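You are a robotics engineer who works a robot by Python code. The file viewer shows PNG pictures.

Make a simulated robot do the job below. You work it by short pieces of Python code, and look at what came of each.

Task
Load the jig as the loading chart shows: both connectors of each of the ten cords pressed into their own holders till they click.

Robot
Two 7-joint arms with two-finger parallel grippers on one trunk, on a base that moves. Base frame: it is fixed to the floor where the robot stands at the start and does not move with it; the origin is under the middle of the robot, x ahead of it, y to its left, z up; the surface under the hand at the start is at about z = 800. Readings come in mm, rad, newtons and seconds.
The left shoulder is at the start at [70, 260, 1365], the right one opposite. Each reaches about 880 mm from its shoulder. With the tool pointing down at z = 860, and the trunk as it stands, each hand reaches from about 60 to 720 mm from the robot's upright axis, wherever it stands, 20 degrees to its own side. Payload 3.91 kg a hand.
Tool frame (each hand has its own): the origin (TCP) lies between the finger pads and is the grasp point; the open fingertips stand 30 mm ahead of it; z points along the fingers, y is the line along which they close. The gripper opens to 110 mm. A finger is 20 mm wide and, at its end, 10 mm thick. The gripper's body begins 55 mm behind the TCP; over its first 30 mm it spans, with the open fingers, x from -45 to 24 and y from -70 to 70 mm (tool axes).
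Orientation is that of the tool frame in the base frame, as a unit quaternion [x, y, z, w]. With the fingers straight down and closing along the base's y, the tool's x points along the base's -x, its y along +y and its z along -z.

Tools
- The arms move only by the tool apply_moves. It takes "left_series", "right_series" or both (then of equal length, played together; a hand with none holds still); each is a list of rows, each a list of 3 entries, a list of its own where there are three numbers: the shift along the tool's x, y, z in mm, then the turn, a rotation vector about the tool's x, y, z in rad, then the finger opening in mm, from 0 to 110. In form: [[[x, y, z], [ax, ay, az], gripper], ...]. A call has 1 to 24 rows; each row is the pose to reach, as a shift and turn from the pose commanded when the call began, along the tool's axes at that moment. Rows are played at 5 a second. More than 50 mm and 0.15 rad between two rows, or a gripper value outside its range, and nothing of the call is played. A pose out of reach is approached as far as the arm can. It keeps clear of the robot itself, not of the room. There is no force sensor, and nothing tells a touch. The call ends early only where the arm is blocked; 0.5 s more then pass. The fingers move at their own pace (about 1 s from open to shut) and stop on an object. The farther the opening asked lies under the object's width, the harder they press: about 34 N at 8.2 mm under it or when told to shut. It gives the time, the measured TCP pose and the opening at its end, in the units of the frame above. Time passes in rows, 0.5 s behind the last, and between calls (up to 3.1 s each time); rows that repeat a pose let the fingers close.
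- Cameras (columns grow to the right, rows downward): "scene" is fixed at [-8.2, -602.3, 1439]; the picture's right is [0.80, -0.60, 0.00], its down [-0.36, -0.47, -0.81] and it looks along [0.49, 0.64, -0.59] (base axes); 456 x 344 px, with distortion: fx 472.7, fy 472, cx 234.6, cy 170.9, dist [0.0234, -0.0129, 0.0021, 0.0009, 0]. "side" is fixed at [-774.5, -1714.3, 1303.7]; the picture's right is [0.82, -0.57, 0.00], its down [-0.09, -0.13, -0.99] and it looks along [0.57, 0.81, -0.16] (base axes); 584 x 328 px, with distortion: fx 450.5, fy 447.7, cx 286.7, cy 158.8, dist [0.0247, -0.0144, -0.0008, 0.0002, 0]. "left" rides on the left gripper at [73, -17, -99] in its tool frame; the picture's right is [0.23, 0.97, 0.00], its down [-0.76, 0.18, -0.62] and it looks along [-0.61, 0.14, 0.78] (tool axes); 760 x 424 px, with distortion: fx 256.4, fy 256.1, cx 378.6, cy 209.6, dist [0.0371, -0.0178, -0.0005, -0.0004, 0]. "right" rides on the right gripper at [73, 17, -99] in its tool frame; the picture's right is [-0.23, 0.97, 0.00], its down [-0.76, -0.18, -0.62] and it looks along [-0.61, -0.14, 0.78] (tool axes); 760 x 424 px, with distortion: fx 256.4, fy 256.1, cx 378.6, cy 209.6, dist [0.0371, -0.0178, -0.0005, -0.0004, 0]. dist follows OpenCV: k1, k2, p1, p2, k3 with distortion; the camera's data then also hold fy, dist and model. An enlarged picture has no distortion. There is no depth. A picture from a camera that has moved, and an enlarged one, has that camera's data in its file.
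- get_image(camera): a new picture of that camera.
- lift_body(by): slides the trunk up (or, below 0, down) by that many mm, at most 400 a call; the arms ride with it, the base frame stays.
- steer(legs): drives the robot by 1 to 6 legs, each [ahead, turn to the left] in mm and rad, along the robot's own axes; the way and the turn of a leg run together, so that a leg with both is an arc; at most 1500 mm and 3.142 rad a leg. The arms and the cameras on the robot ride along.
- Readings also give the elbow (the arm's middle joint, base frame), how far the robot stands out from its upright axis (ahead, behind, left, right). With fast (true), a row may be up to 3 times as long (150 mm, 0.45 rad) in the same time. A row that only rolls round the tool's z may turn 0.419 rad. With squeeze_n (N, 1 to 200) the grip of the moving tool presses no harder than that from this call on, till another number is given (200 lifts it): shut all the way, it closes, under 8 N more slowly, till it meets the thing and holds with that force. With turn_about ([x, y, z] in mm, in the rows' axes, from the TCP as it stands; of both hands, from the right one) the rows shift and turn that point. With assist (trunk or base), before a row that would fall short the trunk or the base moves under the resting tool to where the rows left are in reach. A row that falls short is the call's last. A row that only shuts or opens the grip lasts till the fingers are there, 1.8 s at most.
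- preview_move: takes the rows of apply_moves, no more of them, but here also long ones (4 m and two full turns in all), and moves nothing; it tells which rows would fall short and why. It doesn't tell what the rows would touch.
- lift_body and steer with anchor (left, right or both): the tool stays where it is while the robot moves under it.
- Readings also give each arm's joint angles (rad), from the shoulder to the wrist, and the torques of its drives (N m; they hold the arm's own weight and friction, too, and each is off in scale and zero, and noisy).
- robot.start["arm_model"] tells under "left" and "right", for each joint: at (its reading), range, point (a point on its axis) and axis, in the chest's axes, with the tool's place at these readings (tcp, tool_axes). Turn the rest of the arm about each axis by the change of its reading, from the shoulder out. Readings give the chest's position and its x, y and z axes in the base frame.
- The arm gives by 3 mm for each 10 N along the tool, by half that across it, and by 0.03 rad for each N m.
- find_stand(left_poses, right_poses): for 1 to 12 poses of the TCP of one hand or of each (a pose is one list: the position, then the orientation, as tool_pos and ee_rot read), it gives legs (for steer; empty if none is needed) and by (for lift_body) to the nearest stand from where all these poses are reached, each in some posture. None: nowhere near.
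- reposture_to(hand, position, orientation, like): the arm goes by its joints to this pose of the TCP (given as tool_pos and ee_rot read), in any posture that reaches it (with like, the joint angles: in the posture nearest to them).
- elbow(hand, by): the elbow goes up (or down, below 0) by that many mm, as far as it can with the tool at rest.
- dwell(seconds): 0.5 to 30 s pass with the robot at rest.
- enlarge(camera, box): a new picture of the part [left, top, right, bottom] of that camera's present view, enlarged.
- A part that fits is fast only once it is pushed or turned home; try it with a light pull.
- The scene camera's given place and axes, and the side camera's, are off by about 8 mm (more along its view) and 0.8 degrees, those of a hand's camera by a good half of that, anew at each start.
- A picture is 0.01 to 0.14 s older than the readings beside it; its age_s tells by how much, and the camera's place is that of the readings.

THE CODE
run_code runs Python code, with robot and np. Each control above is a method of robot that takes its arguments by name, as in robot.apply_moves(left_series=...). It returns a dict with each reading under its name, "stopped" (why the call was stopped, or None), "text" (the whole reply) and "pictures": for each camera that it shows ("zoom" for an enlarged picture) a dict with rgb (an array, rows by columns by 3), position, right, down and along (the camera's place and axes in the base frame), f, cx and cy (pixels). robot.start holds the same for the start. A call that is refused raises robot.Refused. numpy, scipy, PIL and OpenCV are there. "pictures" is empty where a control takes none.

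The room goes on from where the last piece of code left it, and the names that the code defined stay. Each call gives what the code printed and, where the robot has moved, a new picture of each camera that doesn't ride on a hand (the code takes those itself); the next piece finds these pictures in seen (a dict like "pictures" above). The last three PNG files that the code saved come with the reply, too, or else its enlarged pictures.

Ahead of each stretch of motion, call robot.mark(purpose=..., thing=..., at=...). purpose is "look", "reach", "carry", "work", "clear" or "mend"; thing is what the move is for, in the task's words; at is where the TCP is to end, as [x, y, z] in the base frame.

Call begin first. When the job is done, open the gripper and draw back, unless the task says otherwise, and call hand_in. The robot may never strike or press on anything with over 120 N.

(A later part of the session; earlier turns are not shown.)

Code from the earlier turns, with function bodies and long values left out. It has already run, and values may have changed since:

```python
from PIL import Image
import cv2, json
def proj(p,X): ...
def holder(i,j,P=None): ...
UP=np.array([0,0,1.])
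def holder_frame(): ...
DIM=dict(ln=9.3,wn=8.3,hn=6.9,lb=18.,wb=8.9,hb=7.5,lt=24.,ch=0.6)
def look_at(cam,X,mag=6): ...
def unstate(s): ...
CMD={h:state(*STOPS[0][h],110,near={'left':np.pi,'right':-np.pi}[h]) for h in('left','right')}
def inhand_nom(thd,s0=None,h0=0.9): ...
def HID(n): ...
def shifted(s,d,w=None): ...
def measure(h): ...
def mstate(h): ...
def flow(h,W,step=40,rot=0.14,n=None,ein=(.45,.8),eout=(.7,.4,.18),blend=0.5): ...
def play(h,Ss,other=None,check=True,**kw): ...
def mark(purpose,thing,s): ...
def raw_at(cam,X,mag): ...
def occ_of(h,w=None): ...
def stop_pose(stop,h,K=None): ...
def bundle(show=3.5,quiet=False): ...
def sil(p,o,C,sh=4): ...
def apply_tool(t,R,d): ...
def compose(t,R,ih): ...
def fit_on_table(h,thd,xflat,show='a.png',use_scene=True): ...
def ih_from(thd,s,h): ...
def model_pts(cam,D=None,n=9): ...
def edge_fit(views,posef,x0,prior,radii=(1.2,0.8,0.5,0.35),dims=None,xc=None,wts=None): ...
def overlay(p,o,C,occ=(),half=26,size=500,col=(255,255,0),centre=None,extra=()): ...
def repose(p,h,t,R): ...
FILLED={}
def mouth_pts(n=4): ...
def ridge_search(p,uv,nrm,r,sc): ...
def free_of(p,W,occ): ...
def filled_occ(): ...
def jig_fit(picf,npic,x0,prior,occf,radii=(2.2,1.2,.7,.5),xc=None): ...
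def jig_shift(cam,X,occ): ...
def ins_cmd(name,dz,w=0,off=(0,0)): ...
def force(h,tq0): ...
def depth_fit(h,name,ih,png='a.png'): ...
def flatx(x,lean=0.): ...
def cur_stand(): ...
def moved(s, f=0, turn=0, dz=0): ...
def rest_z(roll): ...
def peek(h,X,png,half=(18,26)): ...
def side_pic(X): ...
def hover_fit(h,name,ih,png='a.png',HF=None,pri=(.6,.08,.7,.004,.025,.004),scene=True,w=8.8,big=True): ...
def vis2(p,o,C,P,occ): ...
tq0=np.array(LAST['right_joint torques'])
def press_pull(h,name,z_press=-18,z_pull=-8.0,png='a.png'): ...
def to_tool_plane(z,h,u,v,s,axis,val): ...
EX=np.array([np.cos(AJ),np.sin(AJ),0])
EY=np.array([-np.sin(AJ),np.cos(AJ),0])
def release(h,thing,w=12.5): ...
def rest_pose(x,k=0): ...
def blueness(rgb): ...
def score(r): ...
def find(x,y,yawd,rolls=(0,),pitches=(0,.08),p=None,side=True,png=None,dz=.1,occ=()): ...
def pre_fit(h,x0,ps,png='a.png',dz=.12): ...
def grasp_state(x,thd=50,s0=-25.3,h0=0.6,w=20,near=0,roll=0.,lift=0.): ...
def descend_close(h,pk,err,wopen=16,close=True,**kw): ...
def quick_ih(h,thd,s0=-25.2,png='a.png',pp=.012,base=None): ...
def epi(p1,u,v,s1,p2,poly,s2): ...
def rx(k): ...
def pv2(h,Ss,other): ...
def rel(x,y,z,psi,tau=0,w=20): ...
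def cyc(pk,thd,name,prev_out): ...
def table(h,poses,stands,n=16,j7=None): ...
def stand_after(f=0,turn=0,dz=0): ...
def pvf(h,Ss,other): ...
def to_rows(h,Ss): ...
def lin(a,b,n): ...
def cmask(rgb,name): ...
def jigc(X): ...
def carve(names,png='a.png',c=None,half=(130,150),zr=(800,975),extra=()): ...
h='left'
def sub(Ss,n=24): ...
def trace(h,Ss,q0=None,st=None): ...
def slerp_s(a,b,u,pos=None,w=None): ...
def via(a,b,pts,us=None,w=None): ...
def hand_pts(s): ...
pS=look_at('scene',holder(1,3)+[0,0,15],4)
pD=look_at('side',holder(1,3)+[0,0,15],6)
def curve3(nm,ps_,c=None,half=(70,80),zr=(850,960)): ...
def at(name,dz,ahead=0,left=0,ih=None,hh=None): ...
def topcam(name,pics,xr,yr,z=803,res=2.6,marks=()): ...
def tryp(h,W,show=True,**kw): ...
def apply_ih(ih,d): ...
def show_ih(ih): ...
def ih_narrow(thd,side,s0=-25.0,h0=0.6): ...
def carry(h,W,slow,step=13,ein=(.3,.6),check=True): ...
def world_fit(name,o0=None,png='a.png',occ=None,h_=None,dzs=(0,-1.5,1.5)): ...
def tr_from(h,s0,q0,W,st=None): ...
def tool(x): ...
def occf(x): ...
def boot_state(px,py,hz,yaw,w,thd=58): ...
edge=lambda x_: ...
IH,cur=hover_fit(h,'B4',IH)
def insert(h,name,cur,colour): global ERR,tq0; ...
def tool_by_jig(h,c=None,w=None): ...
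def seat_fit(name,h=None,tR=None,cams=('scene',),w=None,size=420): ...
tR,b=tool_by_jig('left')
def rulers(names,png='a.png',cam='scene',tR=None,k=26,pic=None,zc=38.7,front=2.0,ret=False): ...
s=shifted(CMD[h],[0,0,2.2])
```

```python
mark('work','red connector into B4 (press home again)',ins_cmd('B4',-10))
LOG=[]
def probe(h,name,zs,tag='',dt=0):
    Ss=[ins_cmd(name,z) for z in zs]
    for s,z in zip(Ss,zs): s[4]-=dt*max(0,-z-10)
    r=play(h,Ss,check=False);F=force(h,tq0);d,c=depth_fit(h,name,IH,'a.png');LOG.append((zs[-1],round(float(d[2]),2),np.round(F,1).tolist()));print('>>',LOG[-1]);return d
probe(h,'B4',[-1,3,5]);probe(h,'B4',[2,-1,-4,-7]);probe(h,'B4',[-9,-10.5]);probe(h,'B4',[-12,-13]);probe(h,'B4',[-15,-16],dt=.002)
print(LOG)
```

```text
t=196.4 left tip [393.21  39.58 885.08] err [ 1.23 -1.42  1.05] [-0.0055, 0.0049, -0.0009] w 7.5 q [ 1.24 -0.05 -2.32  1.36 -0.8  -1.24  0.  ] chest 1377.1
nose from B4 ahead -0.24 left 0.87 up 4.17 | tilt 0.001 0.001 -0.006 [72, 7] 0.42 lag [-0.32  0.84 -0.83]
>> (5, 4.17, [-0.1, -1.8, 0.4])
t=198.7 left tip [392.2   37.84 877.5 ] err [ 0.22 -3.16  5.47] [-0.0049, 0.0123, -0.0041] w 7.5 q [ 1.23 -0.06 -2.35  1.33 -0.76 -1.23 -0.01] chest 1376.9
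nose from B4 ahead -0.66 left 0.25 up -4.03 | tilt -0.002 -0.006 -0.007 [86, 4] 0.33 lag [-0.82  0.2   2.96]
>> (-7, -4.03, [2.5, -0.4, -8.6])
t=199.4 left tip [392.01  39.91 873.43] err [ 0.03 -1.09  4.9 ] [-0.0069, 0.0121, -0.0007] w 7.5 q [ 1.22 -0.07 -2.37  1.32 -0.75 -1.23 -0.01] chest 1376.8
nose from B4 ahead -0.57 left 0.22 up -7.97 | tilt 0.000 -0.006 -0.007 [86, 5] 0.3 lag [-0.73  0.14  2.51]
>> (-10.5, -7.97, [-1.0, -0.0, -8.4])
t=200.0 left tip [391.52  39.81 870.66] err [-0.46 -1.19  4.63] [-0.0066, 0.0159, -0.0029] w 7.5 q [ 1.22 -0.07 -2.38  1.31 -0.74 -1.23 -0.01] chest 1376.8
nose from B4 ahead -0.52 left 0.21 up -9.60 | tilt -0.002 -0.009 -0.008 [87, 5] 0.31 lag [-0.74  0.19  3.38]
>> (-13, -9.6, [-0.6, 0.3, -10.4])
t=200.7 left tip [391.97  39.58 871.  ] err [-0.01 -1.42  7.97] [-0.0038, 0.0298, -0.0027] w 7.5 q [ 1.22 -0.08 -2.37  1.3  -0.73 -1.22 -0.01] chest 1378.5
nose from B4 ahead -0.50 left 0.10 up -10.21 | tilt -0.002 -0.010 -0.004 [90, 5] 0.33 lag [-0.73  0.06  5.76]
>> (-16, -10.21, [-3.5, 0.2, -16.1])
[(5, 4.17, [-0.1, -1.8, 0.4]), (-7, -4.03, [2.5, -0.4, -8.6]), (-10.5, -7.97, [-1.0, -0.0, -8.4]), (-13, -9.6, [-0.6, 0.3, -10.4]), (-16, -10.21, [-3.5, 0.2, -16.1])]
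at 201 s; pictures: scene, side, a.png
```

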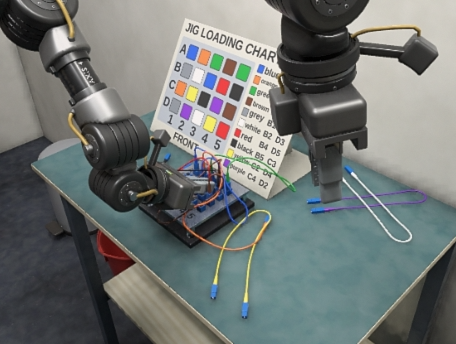

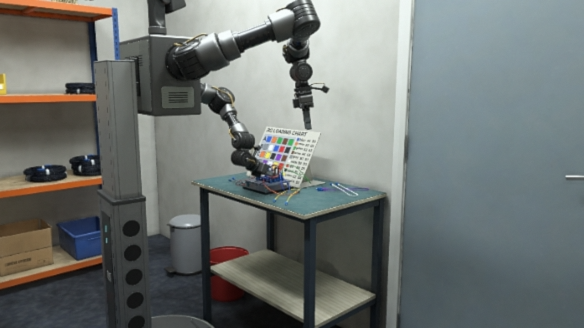

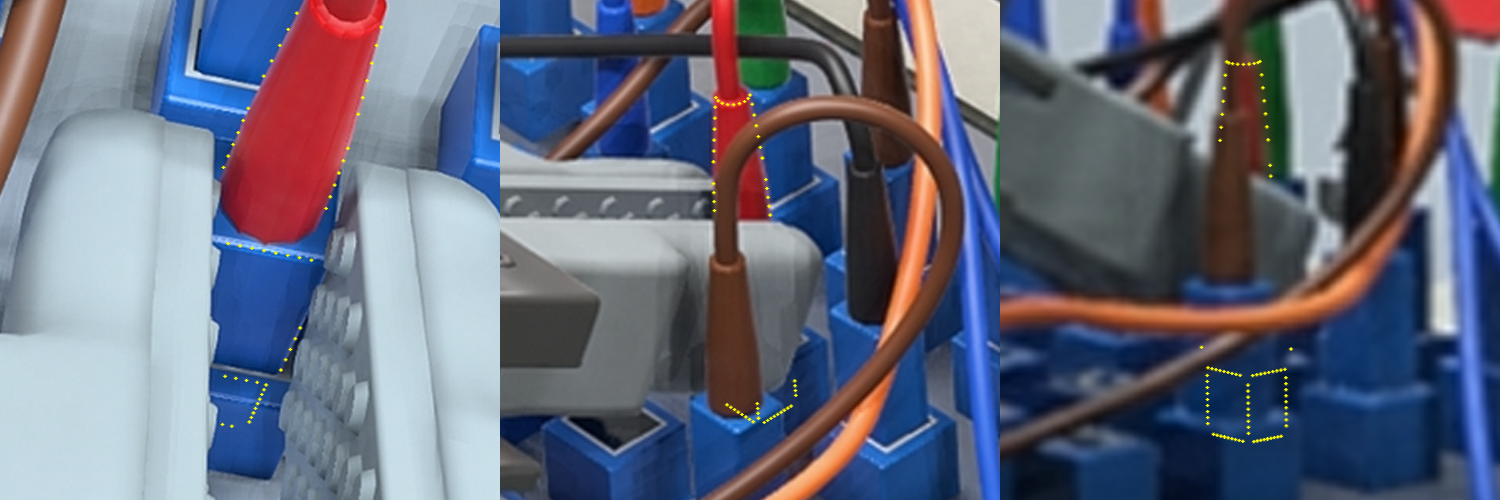

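```python
probe(h,'B4',[-18.5,-20],dt=.0025);im1=rulers(['A5','B3','B4','B5','C5'],ret=True)
probe(h,'B4',[-22.5,-24],dt=.0025);Image.fromarray(np.vstack([im1,rulers(['A5','B3','B4','B5','C5'],ret=True),rulers(['A5','B3','B4','B5','C5'],cam='side',ret=True)])).save('b.png')
```

```text
t=201.6 left tip [391.52  37.73 868.57] err [-0.46 -3.27  9.54] [0.002, 0.031, -0.0013] w 7.5 q [ 1.22 -0.07 -2.37  1.3  -0.74 -1.21 -0.02] chest 1378.4
nose from B4 ahead -0.77 left -0.01 up -11.65 | tilt 0.000 0.001 0.000 [91, 6] 0.32 lag [-0.75 -0.11  8.35]
>> (-20, -11.65, [-4.9, -1.1, -20.2])
t=202.4 left tip [392.53  39.5  866.35] err [ 0.55 -1.5  11.32] [0.0009, 0.0359, -0.005] w 7.6 q [ 1.2  -0.06 -2.35  1.29 -0.67 -1.21 -0.09] chest 1378.7
nose from B4 ahead -0.62 left -0.03 up -14.47 | tilt -0.004 0.006 0.001 [92, 8] 0.31 lag [-0.49 -0.01  9.55]
>> (-24, -14.47, [-1.4, -0.9, -23.2])
at 202 s; pictures: scene, side, a.png, b.png
```

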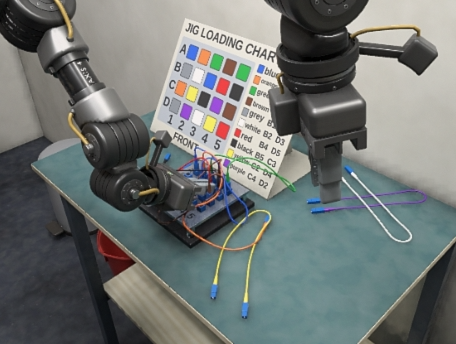

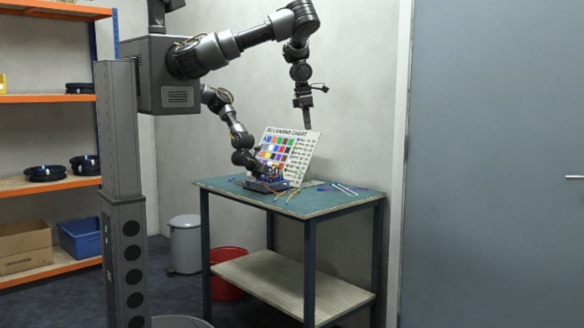

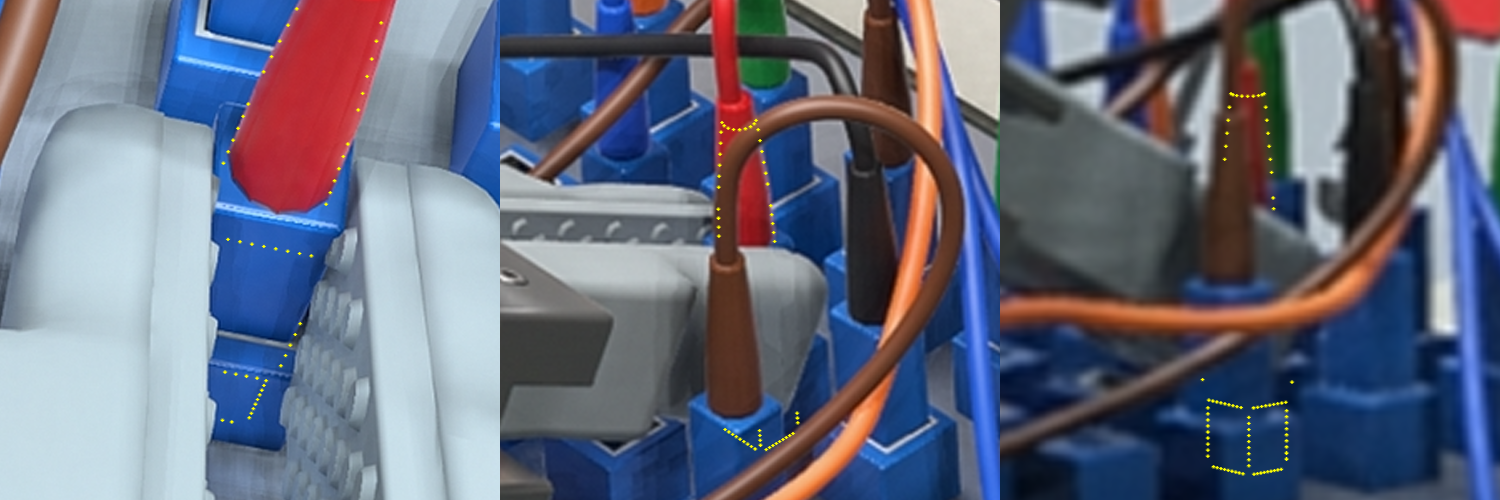

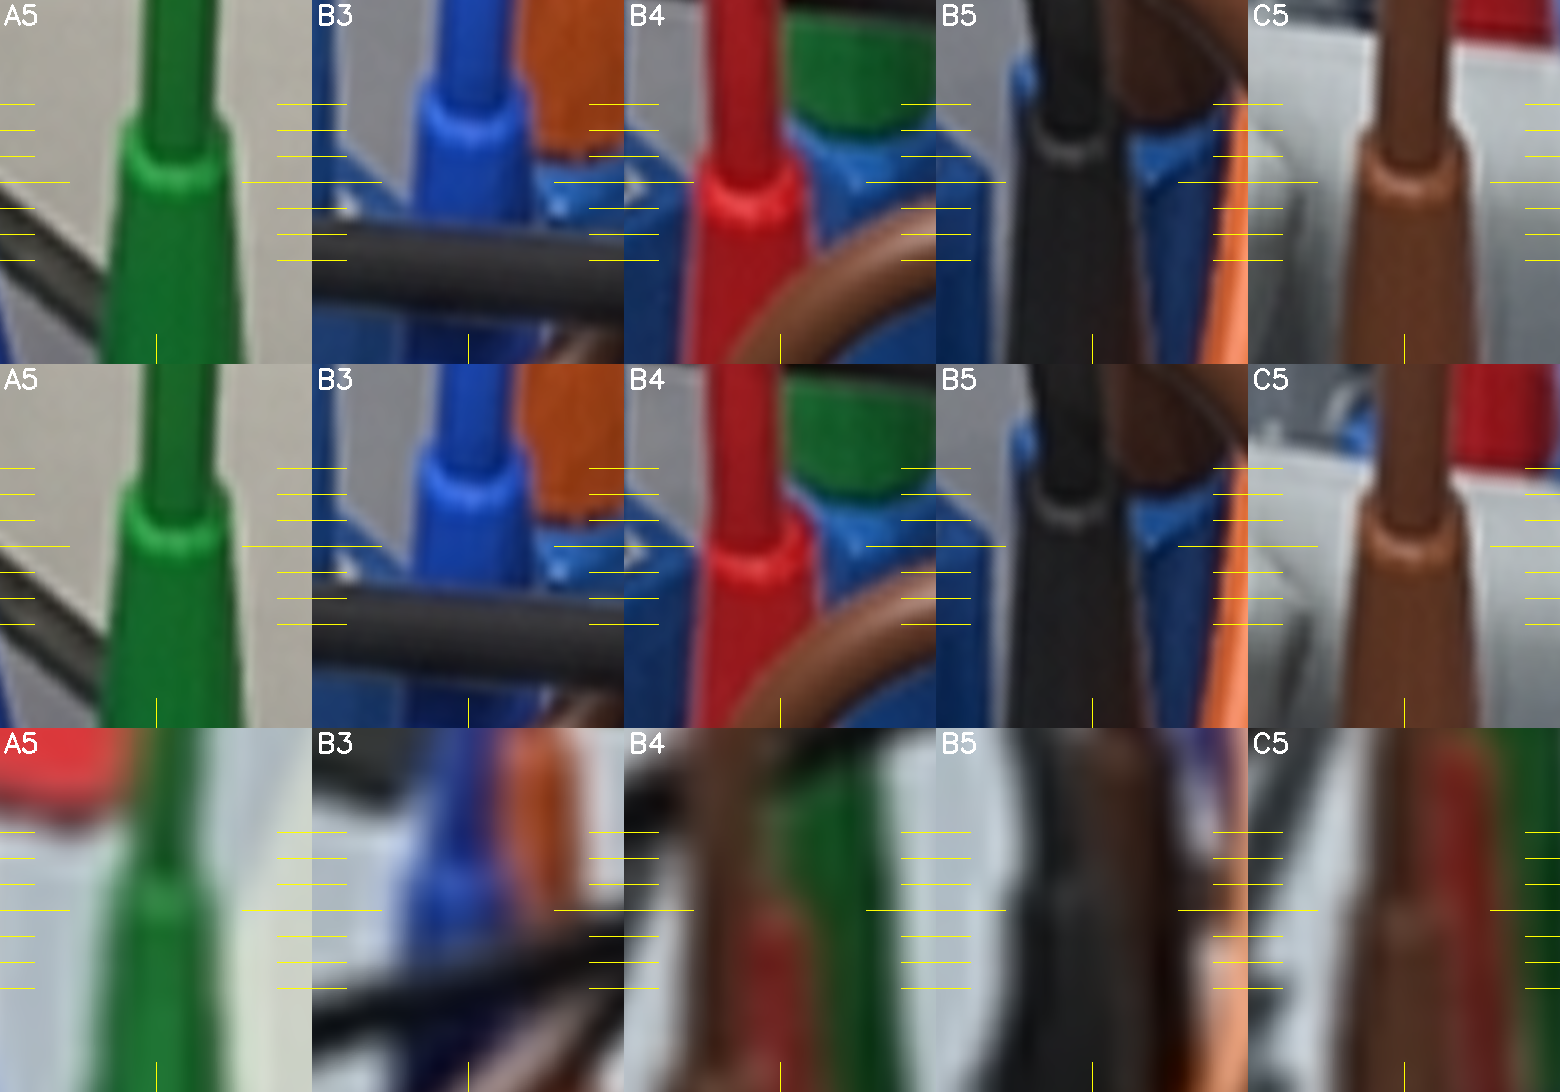

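```python
d=probe(h,'B4',[-19,-15.5,-12.6]);z0=d[2];print('ref',z0)
for z in(-11.4,-10.5,-9.7,-8.9):
    d=probe(h,'B4',[z])
    if d[2]-z0>0.7: print('moved');break
print(LOG[-5:]);Image.fromarray(np.vstack([rulers(['A5','B3','B4','B5','C5'],ret=True),rulers(['A5','B3','B4','B5','C5'],cam='side',ret=True)])).save('b.png')
```

```text
t=203.4 left tip [392.51  39.43 866.41] err [ 0.53 -1.57 -0.02] [-0.0072, 0.0025, -0.0015] w 7.6 q [ 1.2  -0.05 -2.35  1.3  -0.68 -1.23 -0.09] chest 1380.1
nose from B4 ahead -0.59 left 0.04 up -14.37 | tilt 0.000 0.005 -0.007 [92, 7] 0.29 lag [-0.49 -0.01 -1.76]
>> (-12.6, -14.37, [4.5, -0.6, -0.2])
ref -14.371920982988058
t=203.9 left tip [392.27  39.01 866.61] err [ 0.29 -1.99 -1.02] [-0.0073, -0.0041, -0.0017] w 7.6 q [ 1.21 -0.05 -2.35  1.31 -0.68 -1.23 -0.09] chest 1379.6
nose from B4 ahead -0.68 left 0.04 up -14.20 | tilt -0.001 0.010 -0.009 [93, 7] 0.32 lag [-0.46  0.02 -2.77]
>> (-11.4, -14.2, [1.3, 0.4, 7.1])
t=204.2 left tip [392.26  39.02 866.74] err [ 0.28 -1.98 -1.79] [-0.007, -0.0049, -0.0009] w 7.6 q [ 1.21 -0.05 -2.35  1.31 -0.68 -1.22 -0.09] chest 1379.7
nose from B4 ahead -0.68 left 0.05 up -14.10 | tilt 0.000 0.011 -0.009 [93, 7] 0.33 lag [-0.44  0.02 -3.57]
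>> (-10.5, -14.1, [4.0, -1.3, 7.5])
t=204.8 left tip [392.51  40.97 869.37] err [ 0.53 -0.03  0.04] [-0.0058, -0.0029, 0.0001] w 7.6 q [ 1.21 -0.05 -2.34  1.31 -0.69 -1.23 -0.09] chest 1380.0
nose from B4 ahead -0.70 left 0.06 up -12.18 | tilt 0.002 0.010 -0.007 [91, 6] 0.36 lag [-0.49 -0.02 -2.45]
>> (-9.7, -12.18, [2.4, -0.8, 9.8])
moved
[(-24, -14.47, [-1.4, -0.9, -23.2]), (-12.6, -14.37, [4.5, -0.6, -0.2]), (-11.4, -14.2, [1.3, 0.4, 7.1]), (-10.5, -14.1, [4.0, -1.3, 7.5]), (-9.7, -12.18, [2.4, -0.8, 9.8])]
at 205 s; pictures: scene, side, a.png, b.png
```

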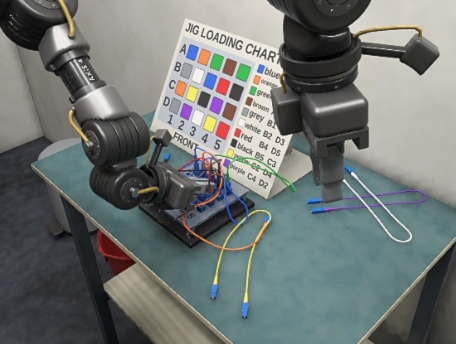

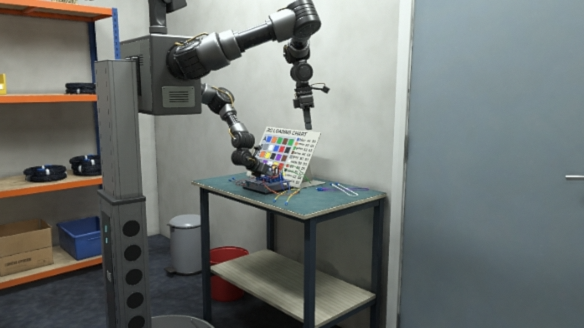

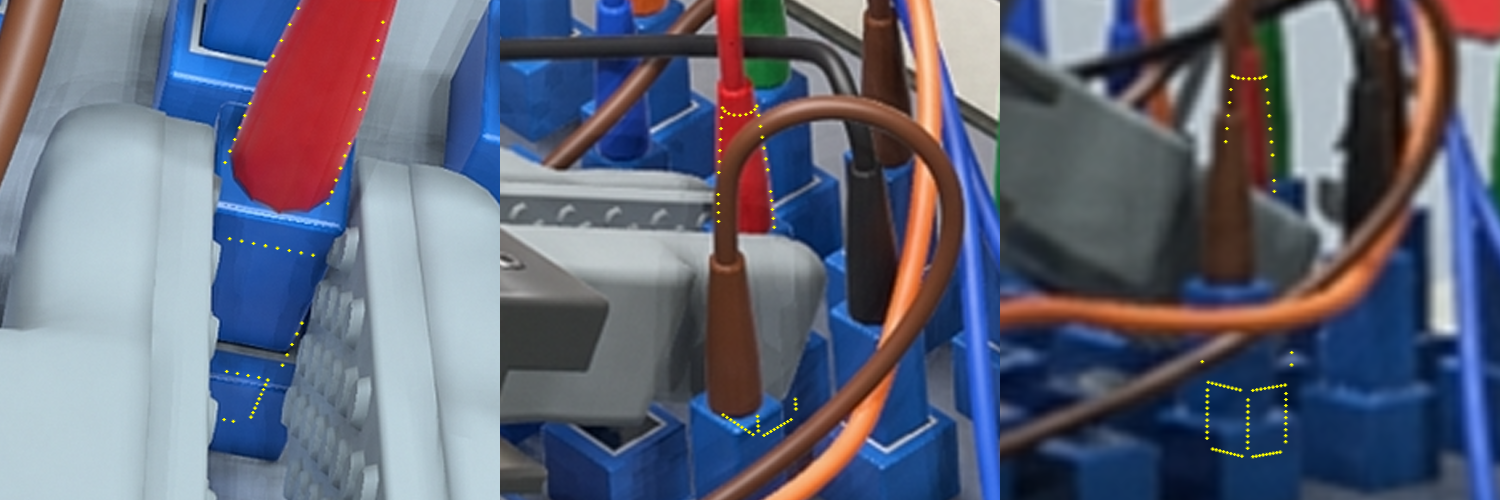

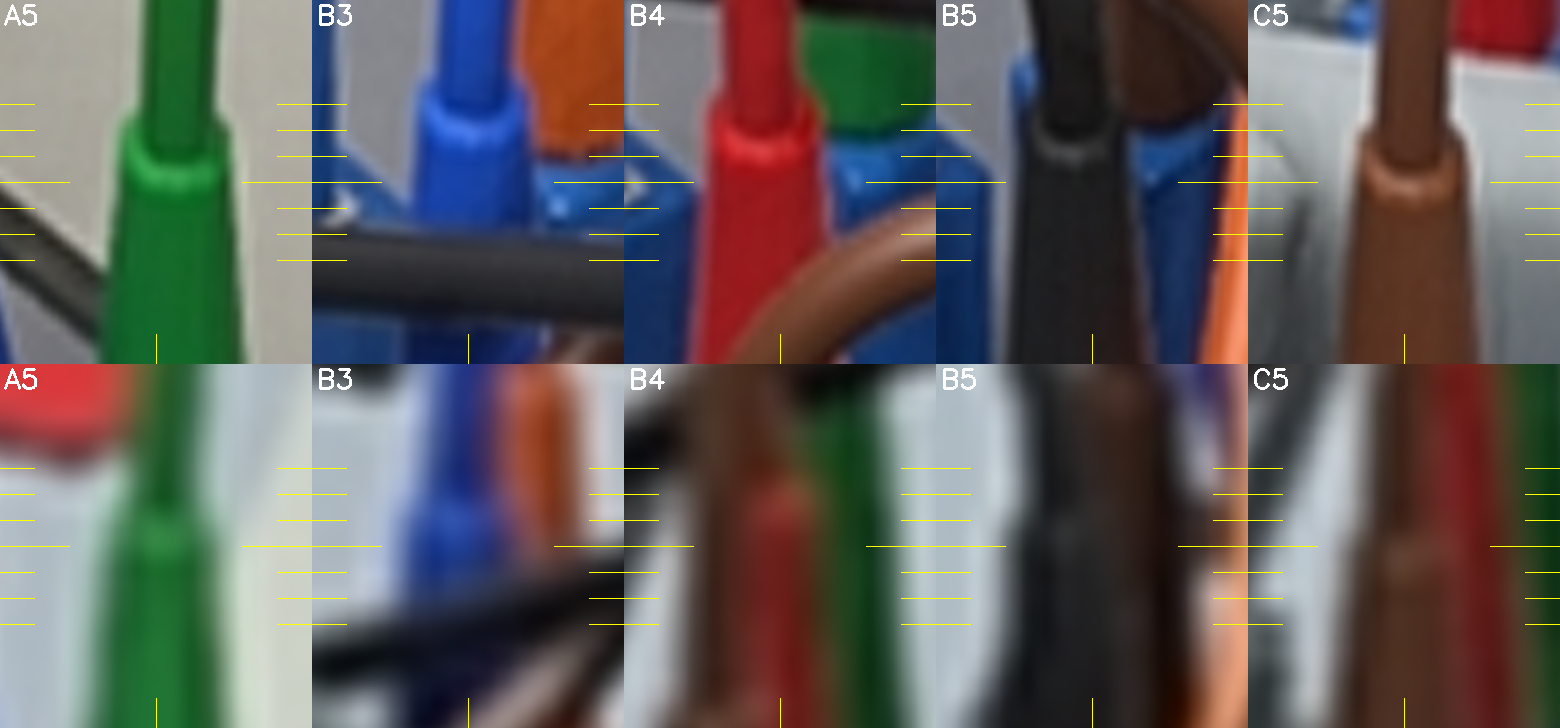

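```python
a=ins_cmd('B4',-12.0);r=play(h,[a,shifted(a,0,11.0)],check=False);b=shifted(a,[0,0,3.6],11.0);r=play(h,[b,b,shifted(b,0,0)],check=False)
IH=quick_ih(h,60.5,s0=-29.5,png='b.png',pp=.01);print(r['left_gripper_width']);d,c=depth_fit(h,'B4',IH,'a.png')
Image.fromarray(np.vstack([rulers(['A5','B3','B4','B5','C5'],ret=True),rulers(['A5','B3','B4','B5','C5'],cam='side',ret=True)])).save('c.png')
```

```text
t=205.7 left tip [392.16  39.94 869.24] err [ 0.18 -1.07  2.21] [-0.0031, 0.0043, -0.0011] w 10.9 q [ 1.2  -0.05 -2.35  1.31 -0.68 -1.23 -0.09] chest 1380.0
t=206.8 left tip [392.32  39.04 872.41] err [ 0.34 -1.97  1.78] [-0.0033, 0.0041, -0.0002] w 7.5 q [ 1.21 -0.04 -2.33  1.32 -0.69 -1.24 -0.09] chest 1378.8
in hand [52] 0.38 slant 59.78 deg, finger corner s -29.39 h 1.87, nose y 0.54, yaw 1.34 roll 0.03
7.5
nose from B4 ahead -0.57 left 0.09 up -8.21 | tilt -0.020 -0.008 -0.005 [89, 3] 0.27 lag [-1.26  0.42 -0.81]
at 207 s; pictures: scene, side, b.png, a.png, c.png
```

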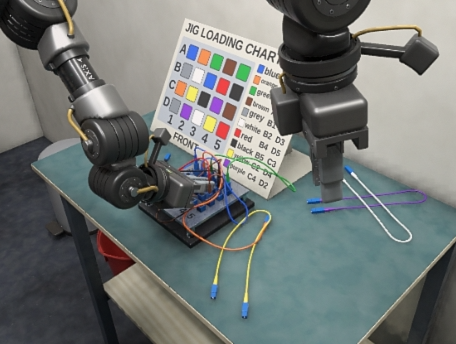

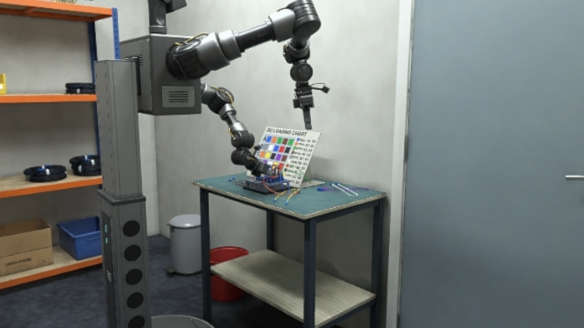

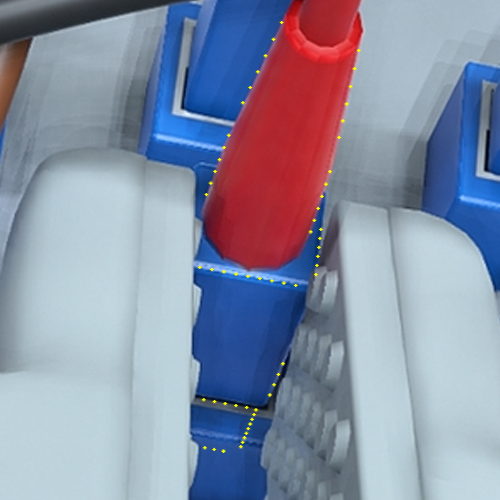

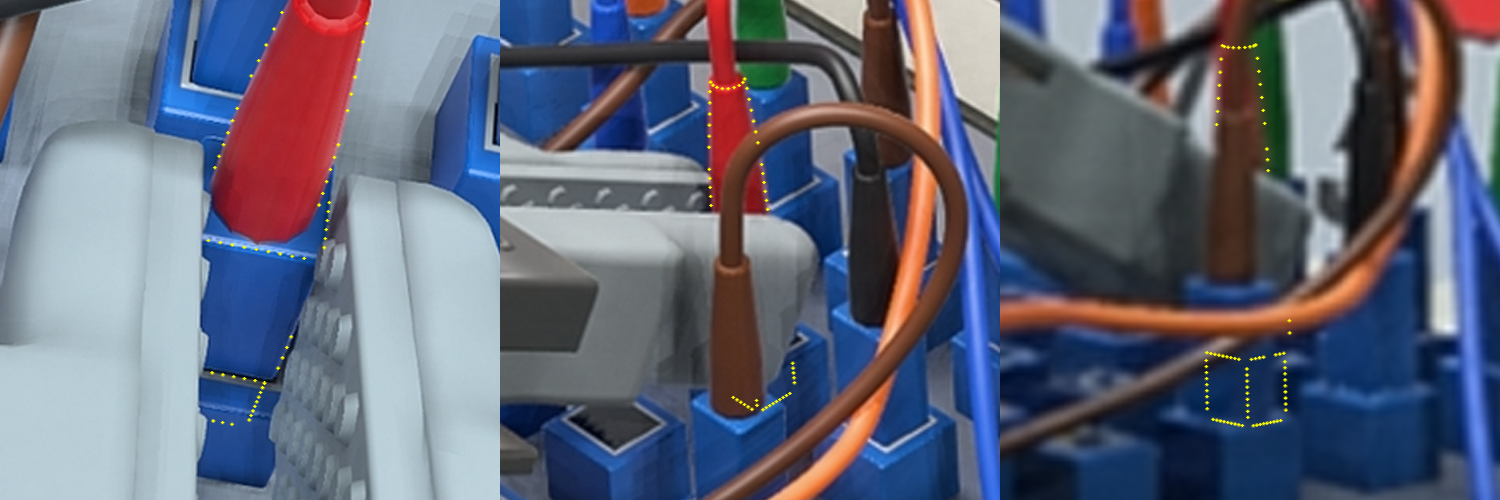

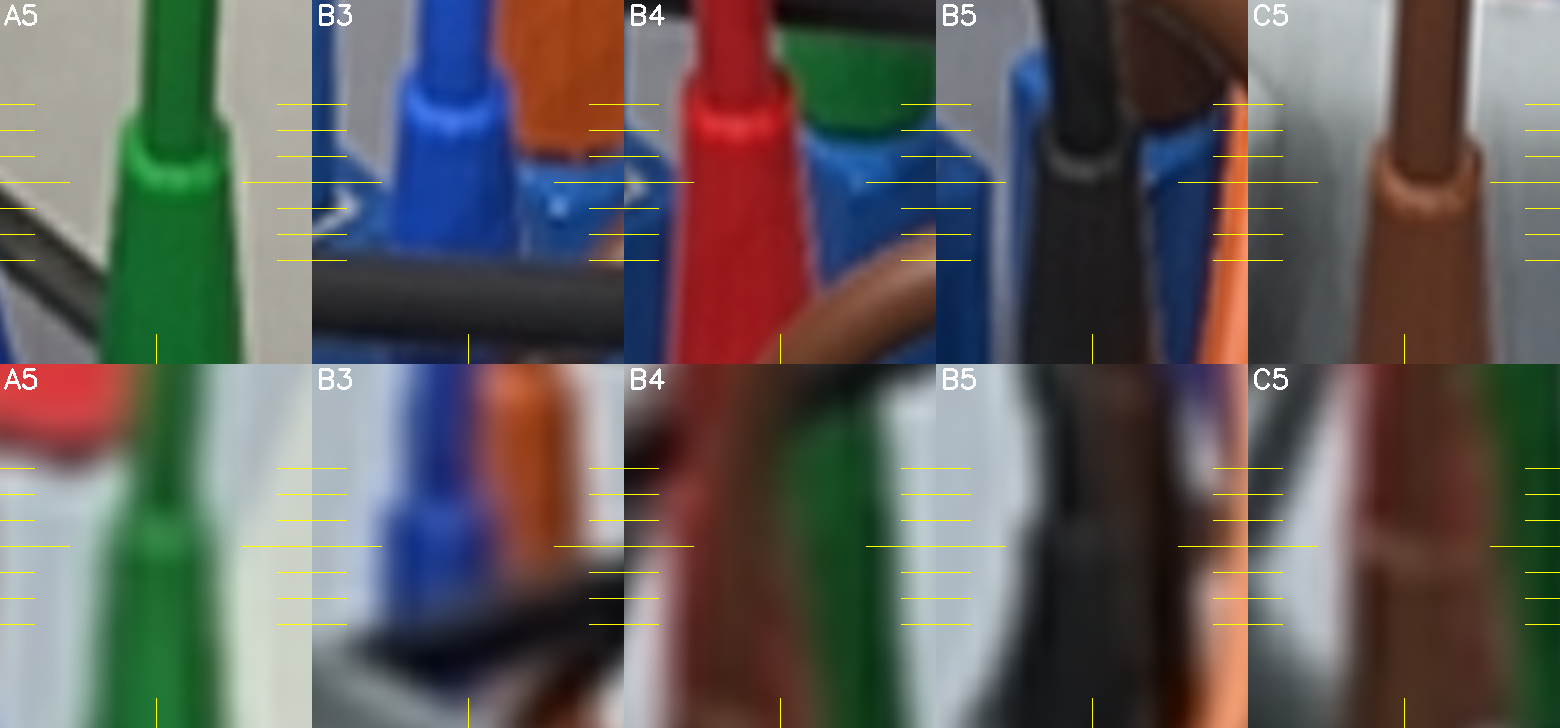

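```python
a=CMD[h].copy();r=play(h,[shifted(a,[0,0,z]) for z in(4,9,12.5)],check=False)
IH=quick_ih(h,60,s0=-29.4,png=None);IH,cur=hover_fit(h,'B4',IH)
```

```text
t=208.3 left tip [389.58  39.27 884.04] err [-2.4  -1.73  0.92] [-0.0055, 0.003, -0.0016] w 7.5 q [ 1.22 -0.02 -2.29  1.36 -0.74 -1.26 -0.09] chest 1378.8
in hand [49] 0.31 slant 62.19 deg, finger corner s -30.01 h 2.20, nose y 0.03, yaw 0.06 roll 0.02
tool corr [ 0.46  0.72 -0.5 ] [-0.0013, 0.0002, 0.0016] [78, 7] 0.44
in hand d [-0.16  0.1  -0.32] [-0.001, 0.046, 0.012] depth 0.30 [54, 28, 43] 0.35 slant 59.57 deg, finger corner s -29.79 h 2.07, nose y 0.36, yaw 0.71 roll 0.11
NOSE from B4 ahead -1.33 left 0.37 up 3.55 | tilt about ahead -0.012 left -0.012 up -0.005
at 208 s; pictures: scene, side, a.png, b.png
```

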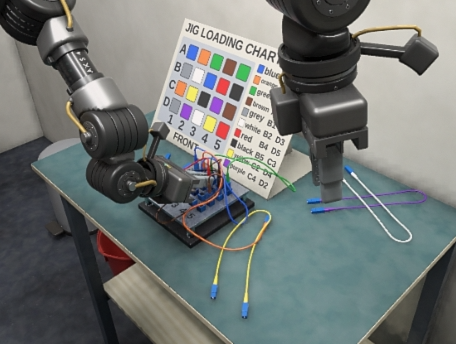

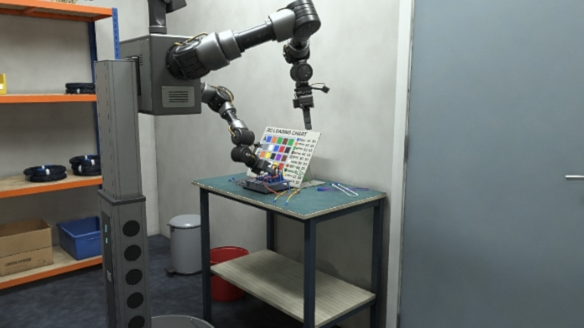

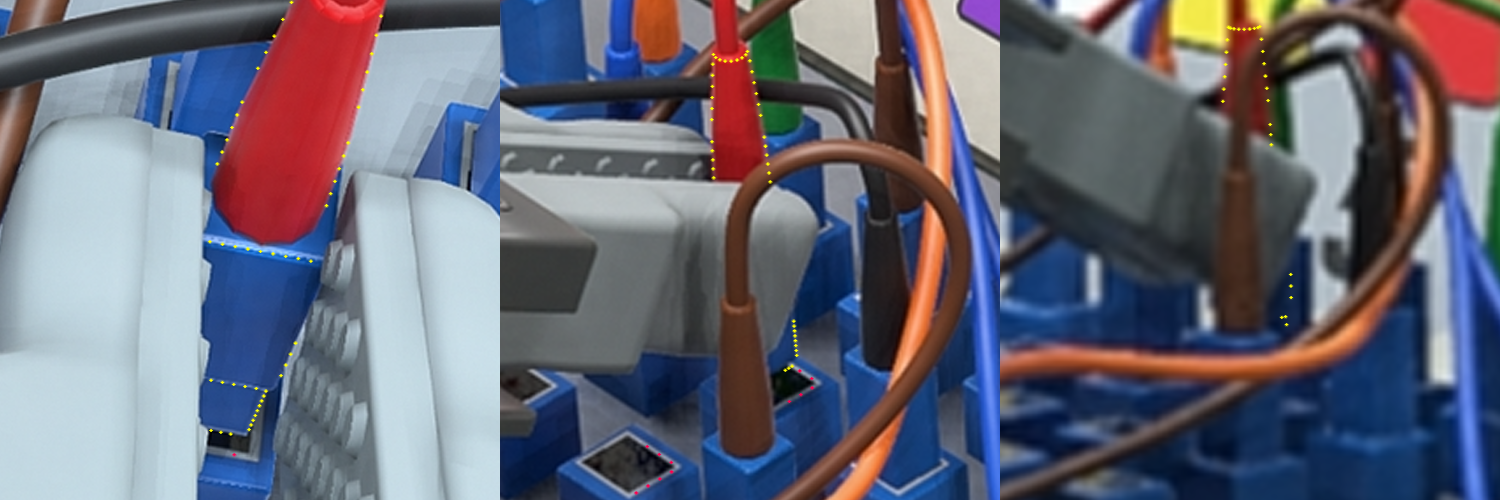

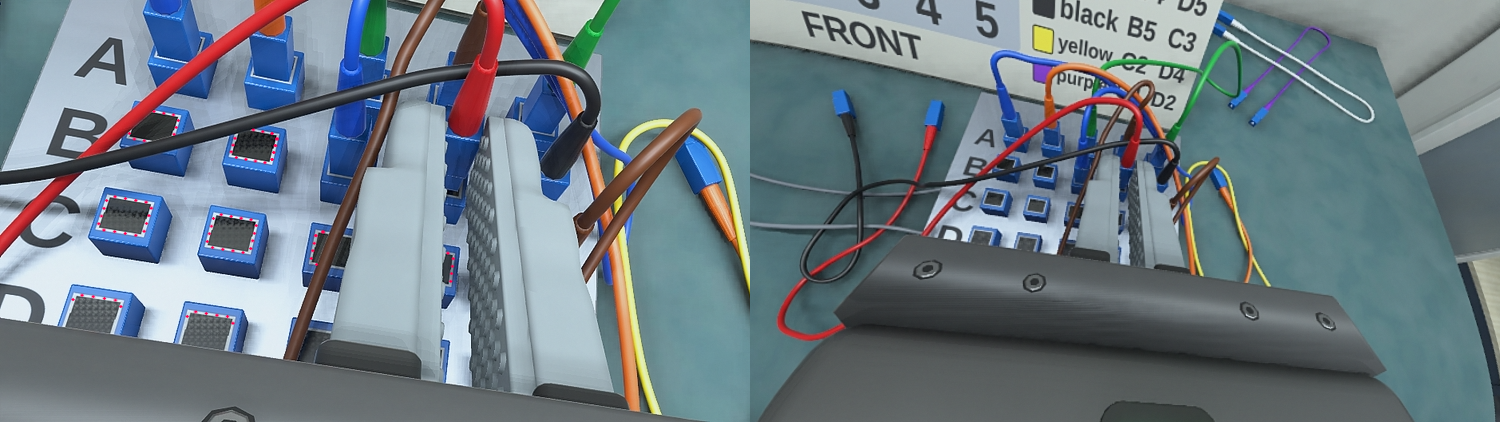

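```python
ERR=cur-CMD[h];ERR[6]=0;ERR[2]+=0.8;LOG=[]
d=probe(h,'B4',[1.5,-.8,-2.8,-4.5]);assert d[2]<-1.7
d=probe(h,'B4',[-8,-11.5,-15,-18,-18,-18,-13,-8.6]);d0=d[2]
d=probe(h,'B4',[d0+3.4]*2);print(LOG)
Image.fromarray(np.vstack([rulers(['A5','B3','B4','B5','C5'],ret=True),rulers(['A5','B3','B4','B5','C5'],cam='side',ret=True)])).save('b.png')
```

```text
t=209.4 left tip [390.9   38.78 877.01] err [-2.74 -1.8   2.68] [0.0019, 0.0073, 0.0013] w 7.5 q [ 1.2  -0.04 -2.28  1.32 -0.74 -1.24 -0.11] chest 1380.1
nose from B4 ahead -0.22 left -0.14 up -3.30 | tilt 0.004 -0.004 0.007 [81, 5] 0.36 lag [-0.27 -0.28  1.18]
>> (-4.5, -3.3, [1.2, -4.2, -5.6])
t=211.3 left tip [391.5   38.1  869.35] err [-2.14 -2.48 -0.87] [-0.0006, -0.0009, -0.0022] w 7.5 q [ 1.2  -0.04 -2.3   1.31 -0.72 -1.23 -0.11] chest 1379.2
nose from B4 ahead -0.01 left -0.27 up -10.68 | tilt 0.001 0.004 0.005 [90, 7] 0.27 lag [ 0.12 -0.29 -2.07]
>> (-8.6, -10.68, [0.0, -2.4, 4.3])
t=211.8 left tip [392.45  39.26 869.8 ] err [-1.19 -1.32 -1.74] [-0.0002, -0.0082, -0.0011] w 7.5 q [ 1.2  -0.04 -2.3   1.31 -0.72 -1.22 -0.11] chest 1379.4
nose from B4 ahead -0.05 left -0.24 up -10.64 | tilt 0.002 0.012 0.004 [91, 7] 0.32 lag [ 0.23 -0.26 -3.33]
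>> (np.float64(-7.279693097217864), -10.64, [3.4, -1.7, 7.8])
[(-4.5, -3.3, [1.2, -4.2, -5.6]), (-8.6, -10.68, [0.0, -2.4, 4.3]), (np.float64(-7.279693097217864), -10.64, [3.4, -1.7, 7.8])]
at 212 s; pictures: scene, side, a.png, b.png
```

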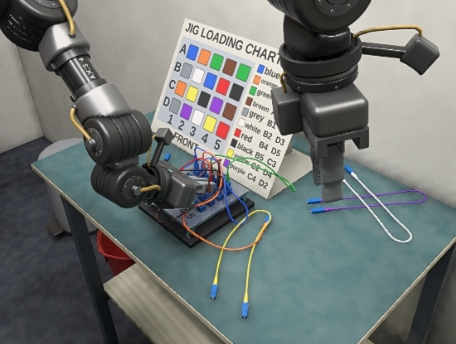

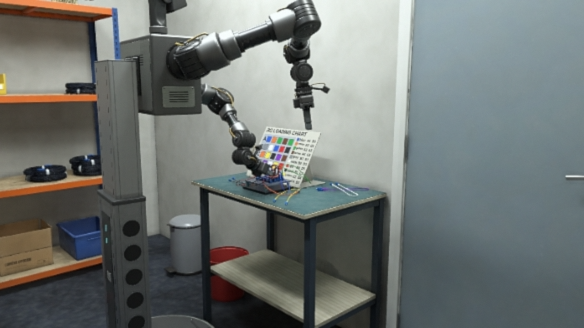

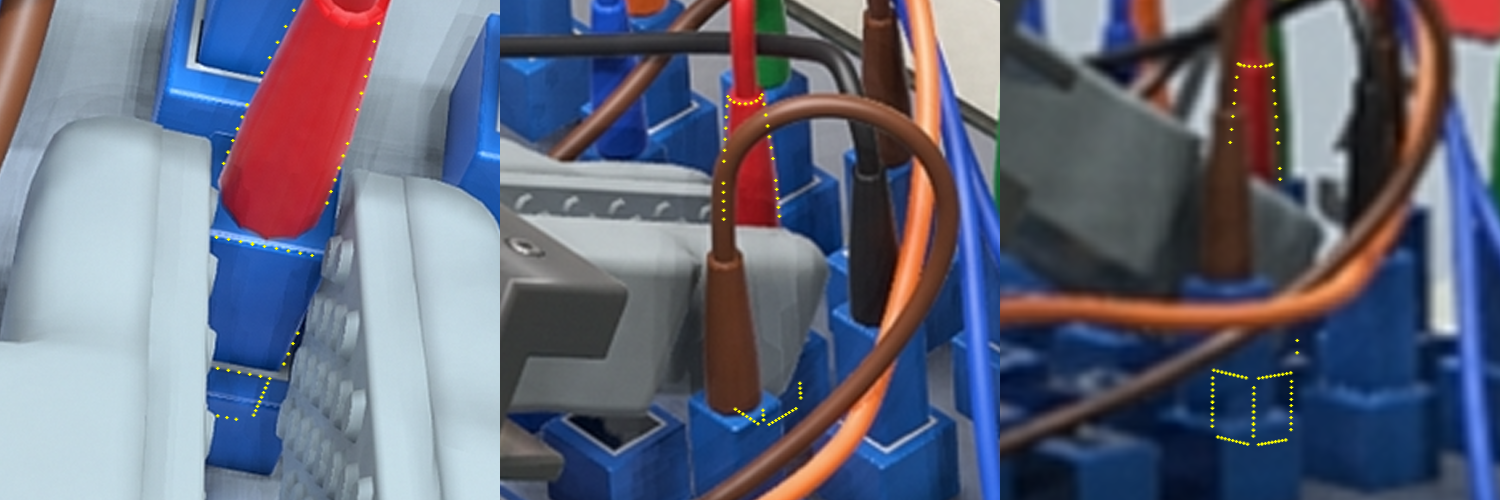

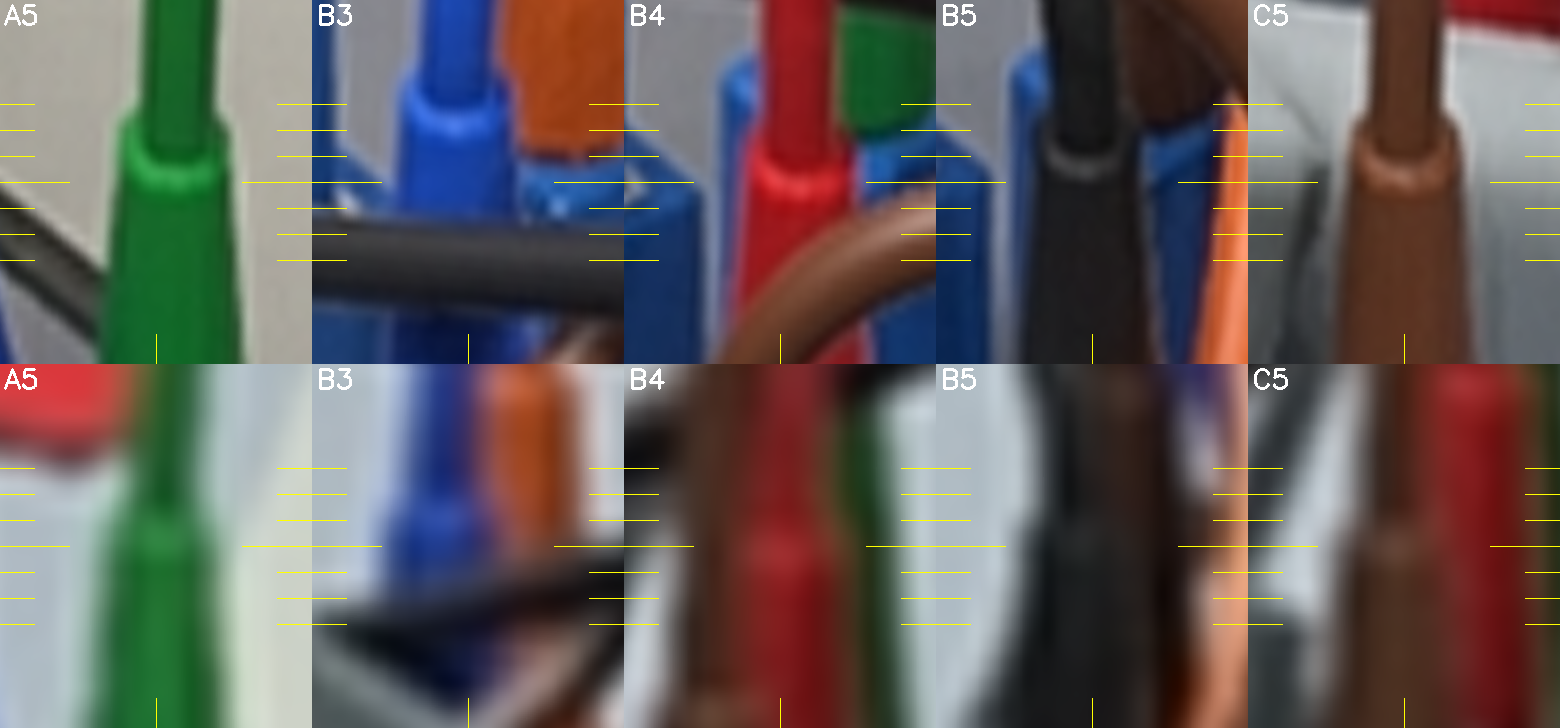

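```python
d=probe(h,'B4',[d0+3.95]);print(LOG[-3:])
```

```text
t=212.1 left tip [392.45  39.21 869.94] err [-1.19 -1.37 -2.15] [-0.0004, -0.009, -0.0013] w 7.5 q [ 1.2  -0.04 -2.3   1.31 -0.72 -1.22 -0.11] chest 1379.5
nose from B4 ahead -0.07 left -0.24 up -10.52 | tilt 0.001 0.013 0.004 [90, 7] 0.31 lag [ 0.23 -0.25 -3.75]
>> (np.float64(-6.729693097217864), -10.52, [6.0, -3.4, 8.2])
[(-8.6, -10.68, [0.0, -2.4, 4.3]), (np.float64(-7.279693097217864), -10.64, [3.4, -1.7, 7.8]), (np.float64(-6.729693097217864), -10.52, [6.0, -3.4, 8.2])]
at 212 s; pictures: scene, side, a.png
```

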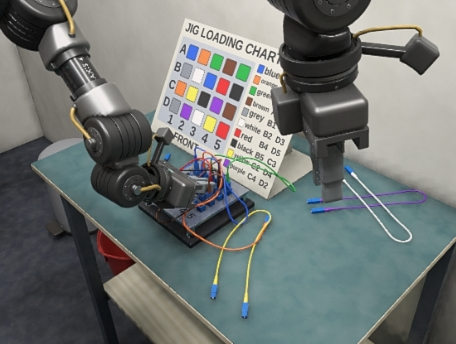

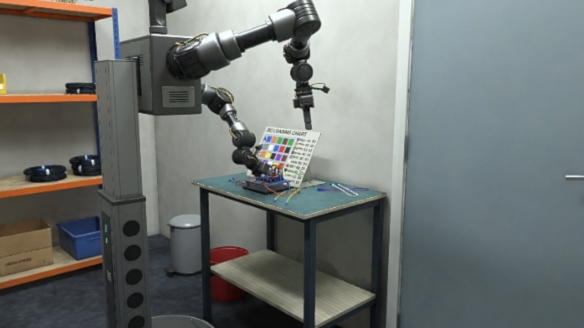

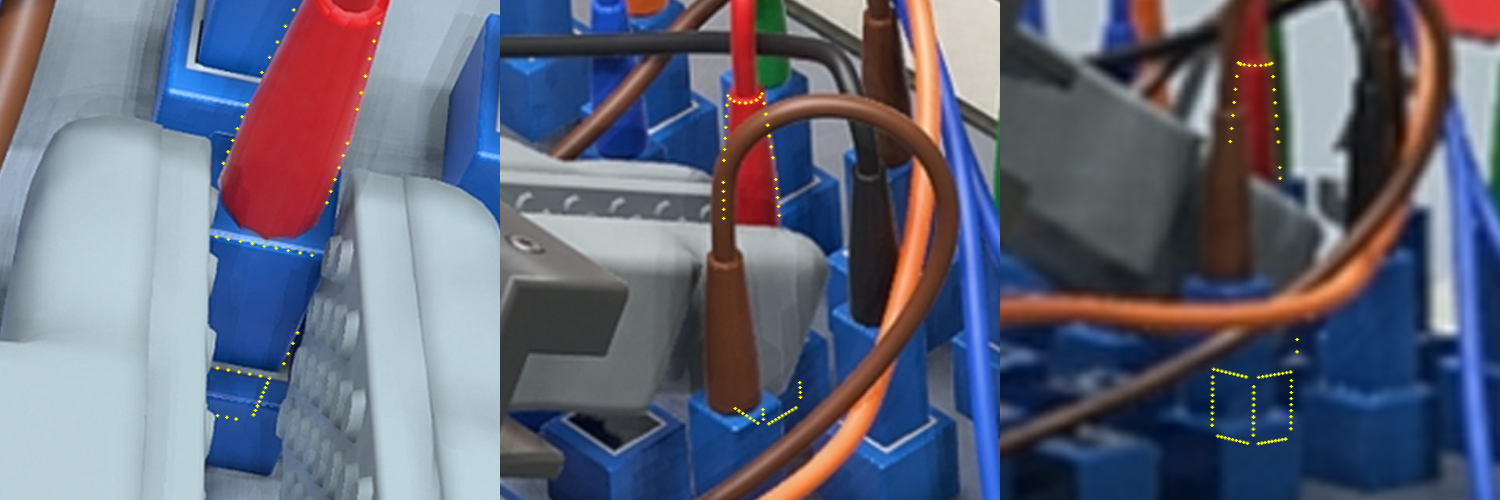

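```python
FILLED['B4']='red';a=ins_cmd('B4',-10.6,10.8);z=unstate(a)[1][:,2];mark('clear','red connector in B4',shifted(a,-24*z));play(h,[ins_cmd('B4',-10.6),a],check=False)
IH=inhand_nom(59.6,-29.4,1.2);g=ins_cmd('B3',-9.5,13.8);g[:3]+=0.3*EX+0.3*EY
mark('mend','blue connector in B3 (stands proud)',g)
o1=shifted(a,-20*z+[0,0,1],10.8);o2=shifted(g,-22*z+[0,0,1],13.8)
Ss=flow(h,[o1,o2,shifted(g,-8*z),g],step=13,ein=(.4,.8),eout=(.6,.3),blend=.35)
for s in Ss: s[6]=10.8 if (s[:3]-a[:3])@EY<5 else 13.8
print(jigc(np.array(Ss)[:,:3]));r=play(h,Ss)
t,R=measure(h);tR,b=tool_by_jig('left',w=13.8);o,C=compose(*tR,IH);d=o-holder(1,2);print('pads vs B3: ahead %.2f left %.2f up %.2f'%(d@EX,d@EY,d[2]));peek(h,holder(1,2)+[0,0,15],'a.png',half=(24,34))
```

```text
t=213.2 left tip [393.    39.01 869.21] err [-0.64 -1.57  0.98] [0.0006, 0.0056, -0.0006] w 10.7 q [ 1.2  -0.04 -2.31  1.3  -0.7  -1.23 -0.11] chest 1379.9
[[ 1.23  3.96 12.23]
 [ 1.56  3.94 17.47]
 [ 1.79  3.58 21.46]
 [ 1.77  3.09 21.82]
 [ 1.4   2.96 15.98]
 [ 1.14  2.96 12.16]
 [ 1.01  2.95 10.32]]
t=214.8 left tip [392.04  63.7  870.37] err [ 0.38 -1.03  1.44] [-0.0039, 0.0009, 0.0005] w 13.5 q [ 1.23 -0.   -2.36  1.36 -0.66 -1.23 -0.09] chest 1379.9
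pads vs B3: ahead 1.97 left 0.19 up -10.01
at 215 s; pictures: scene, side, a.png
```

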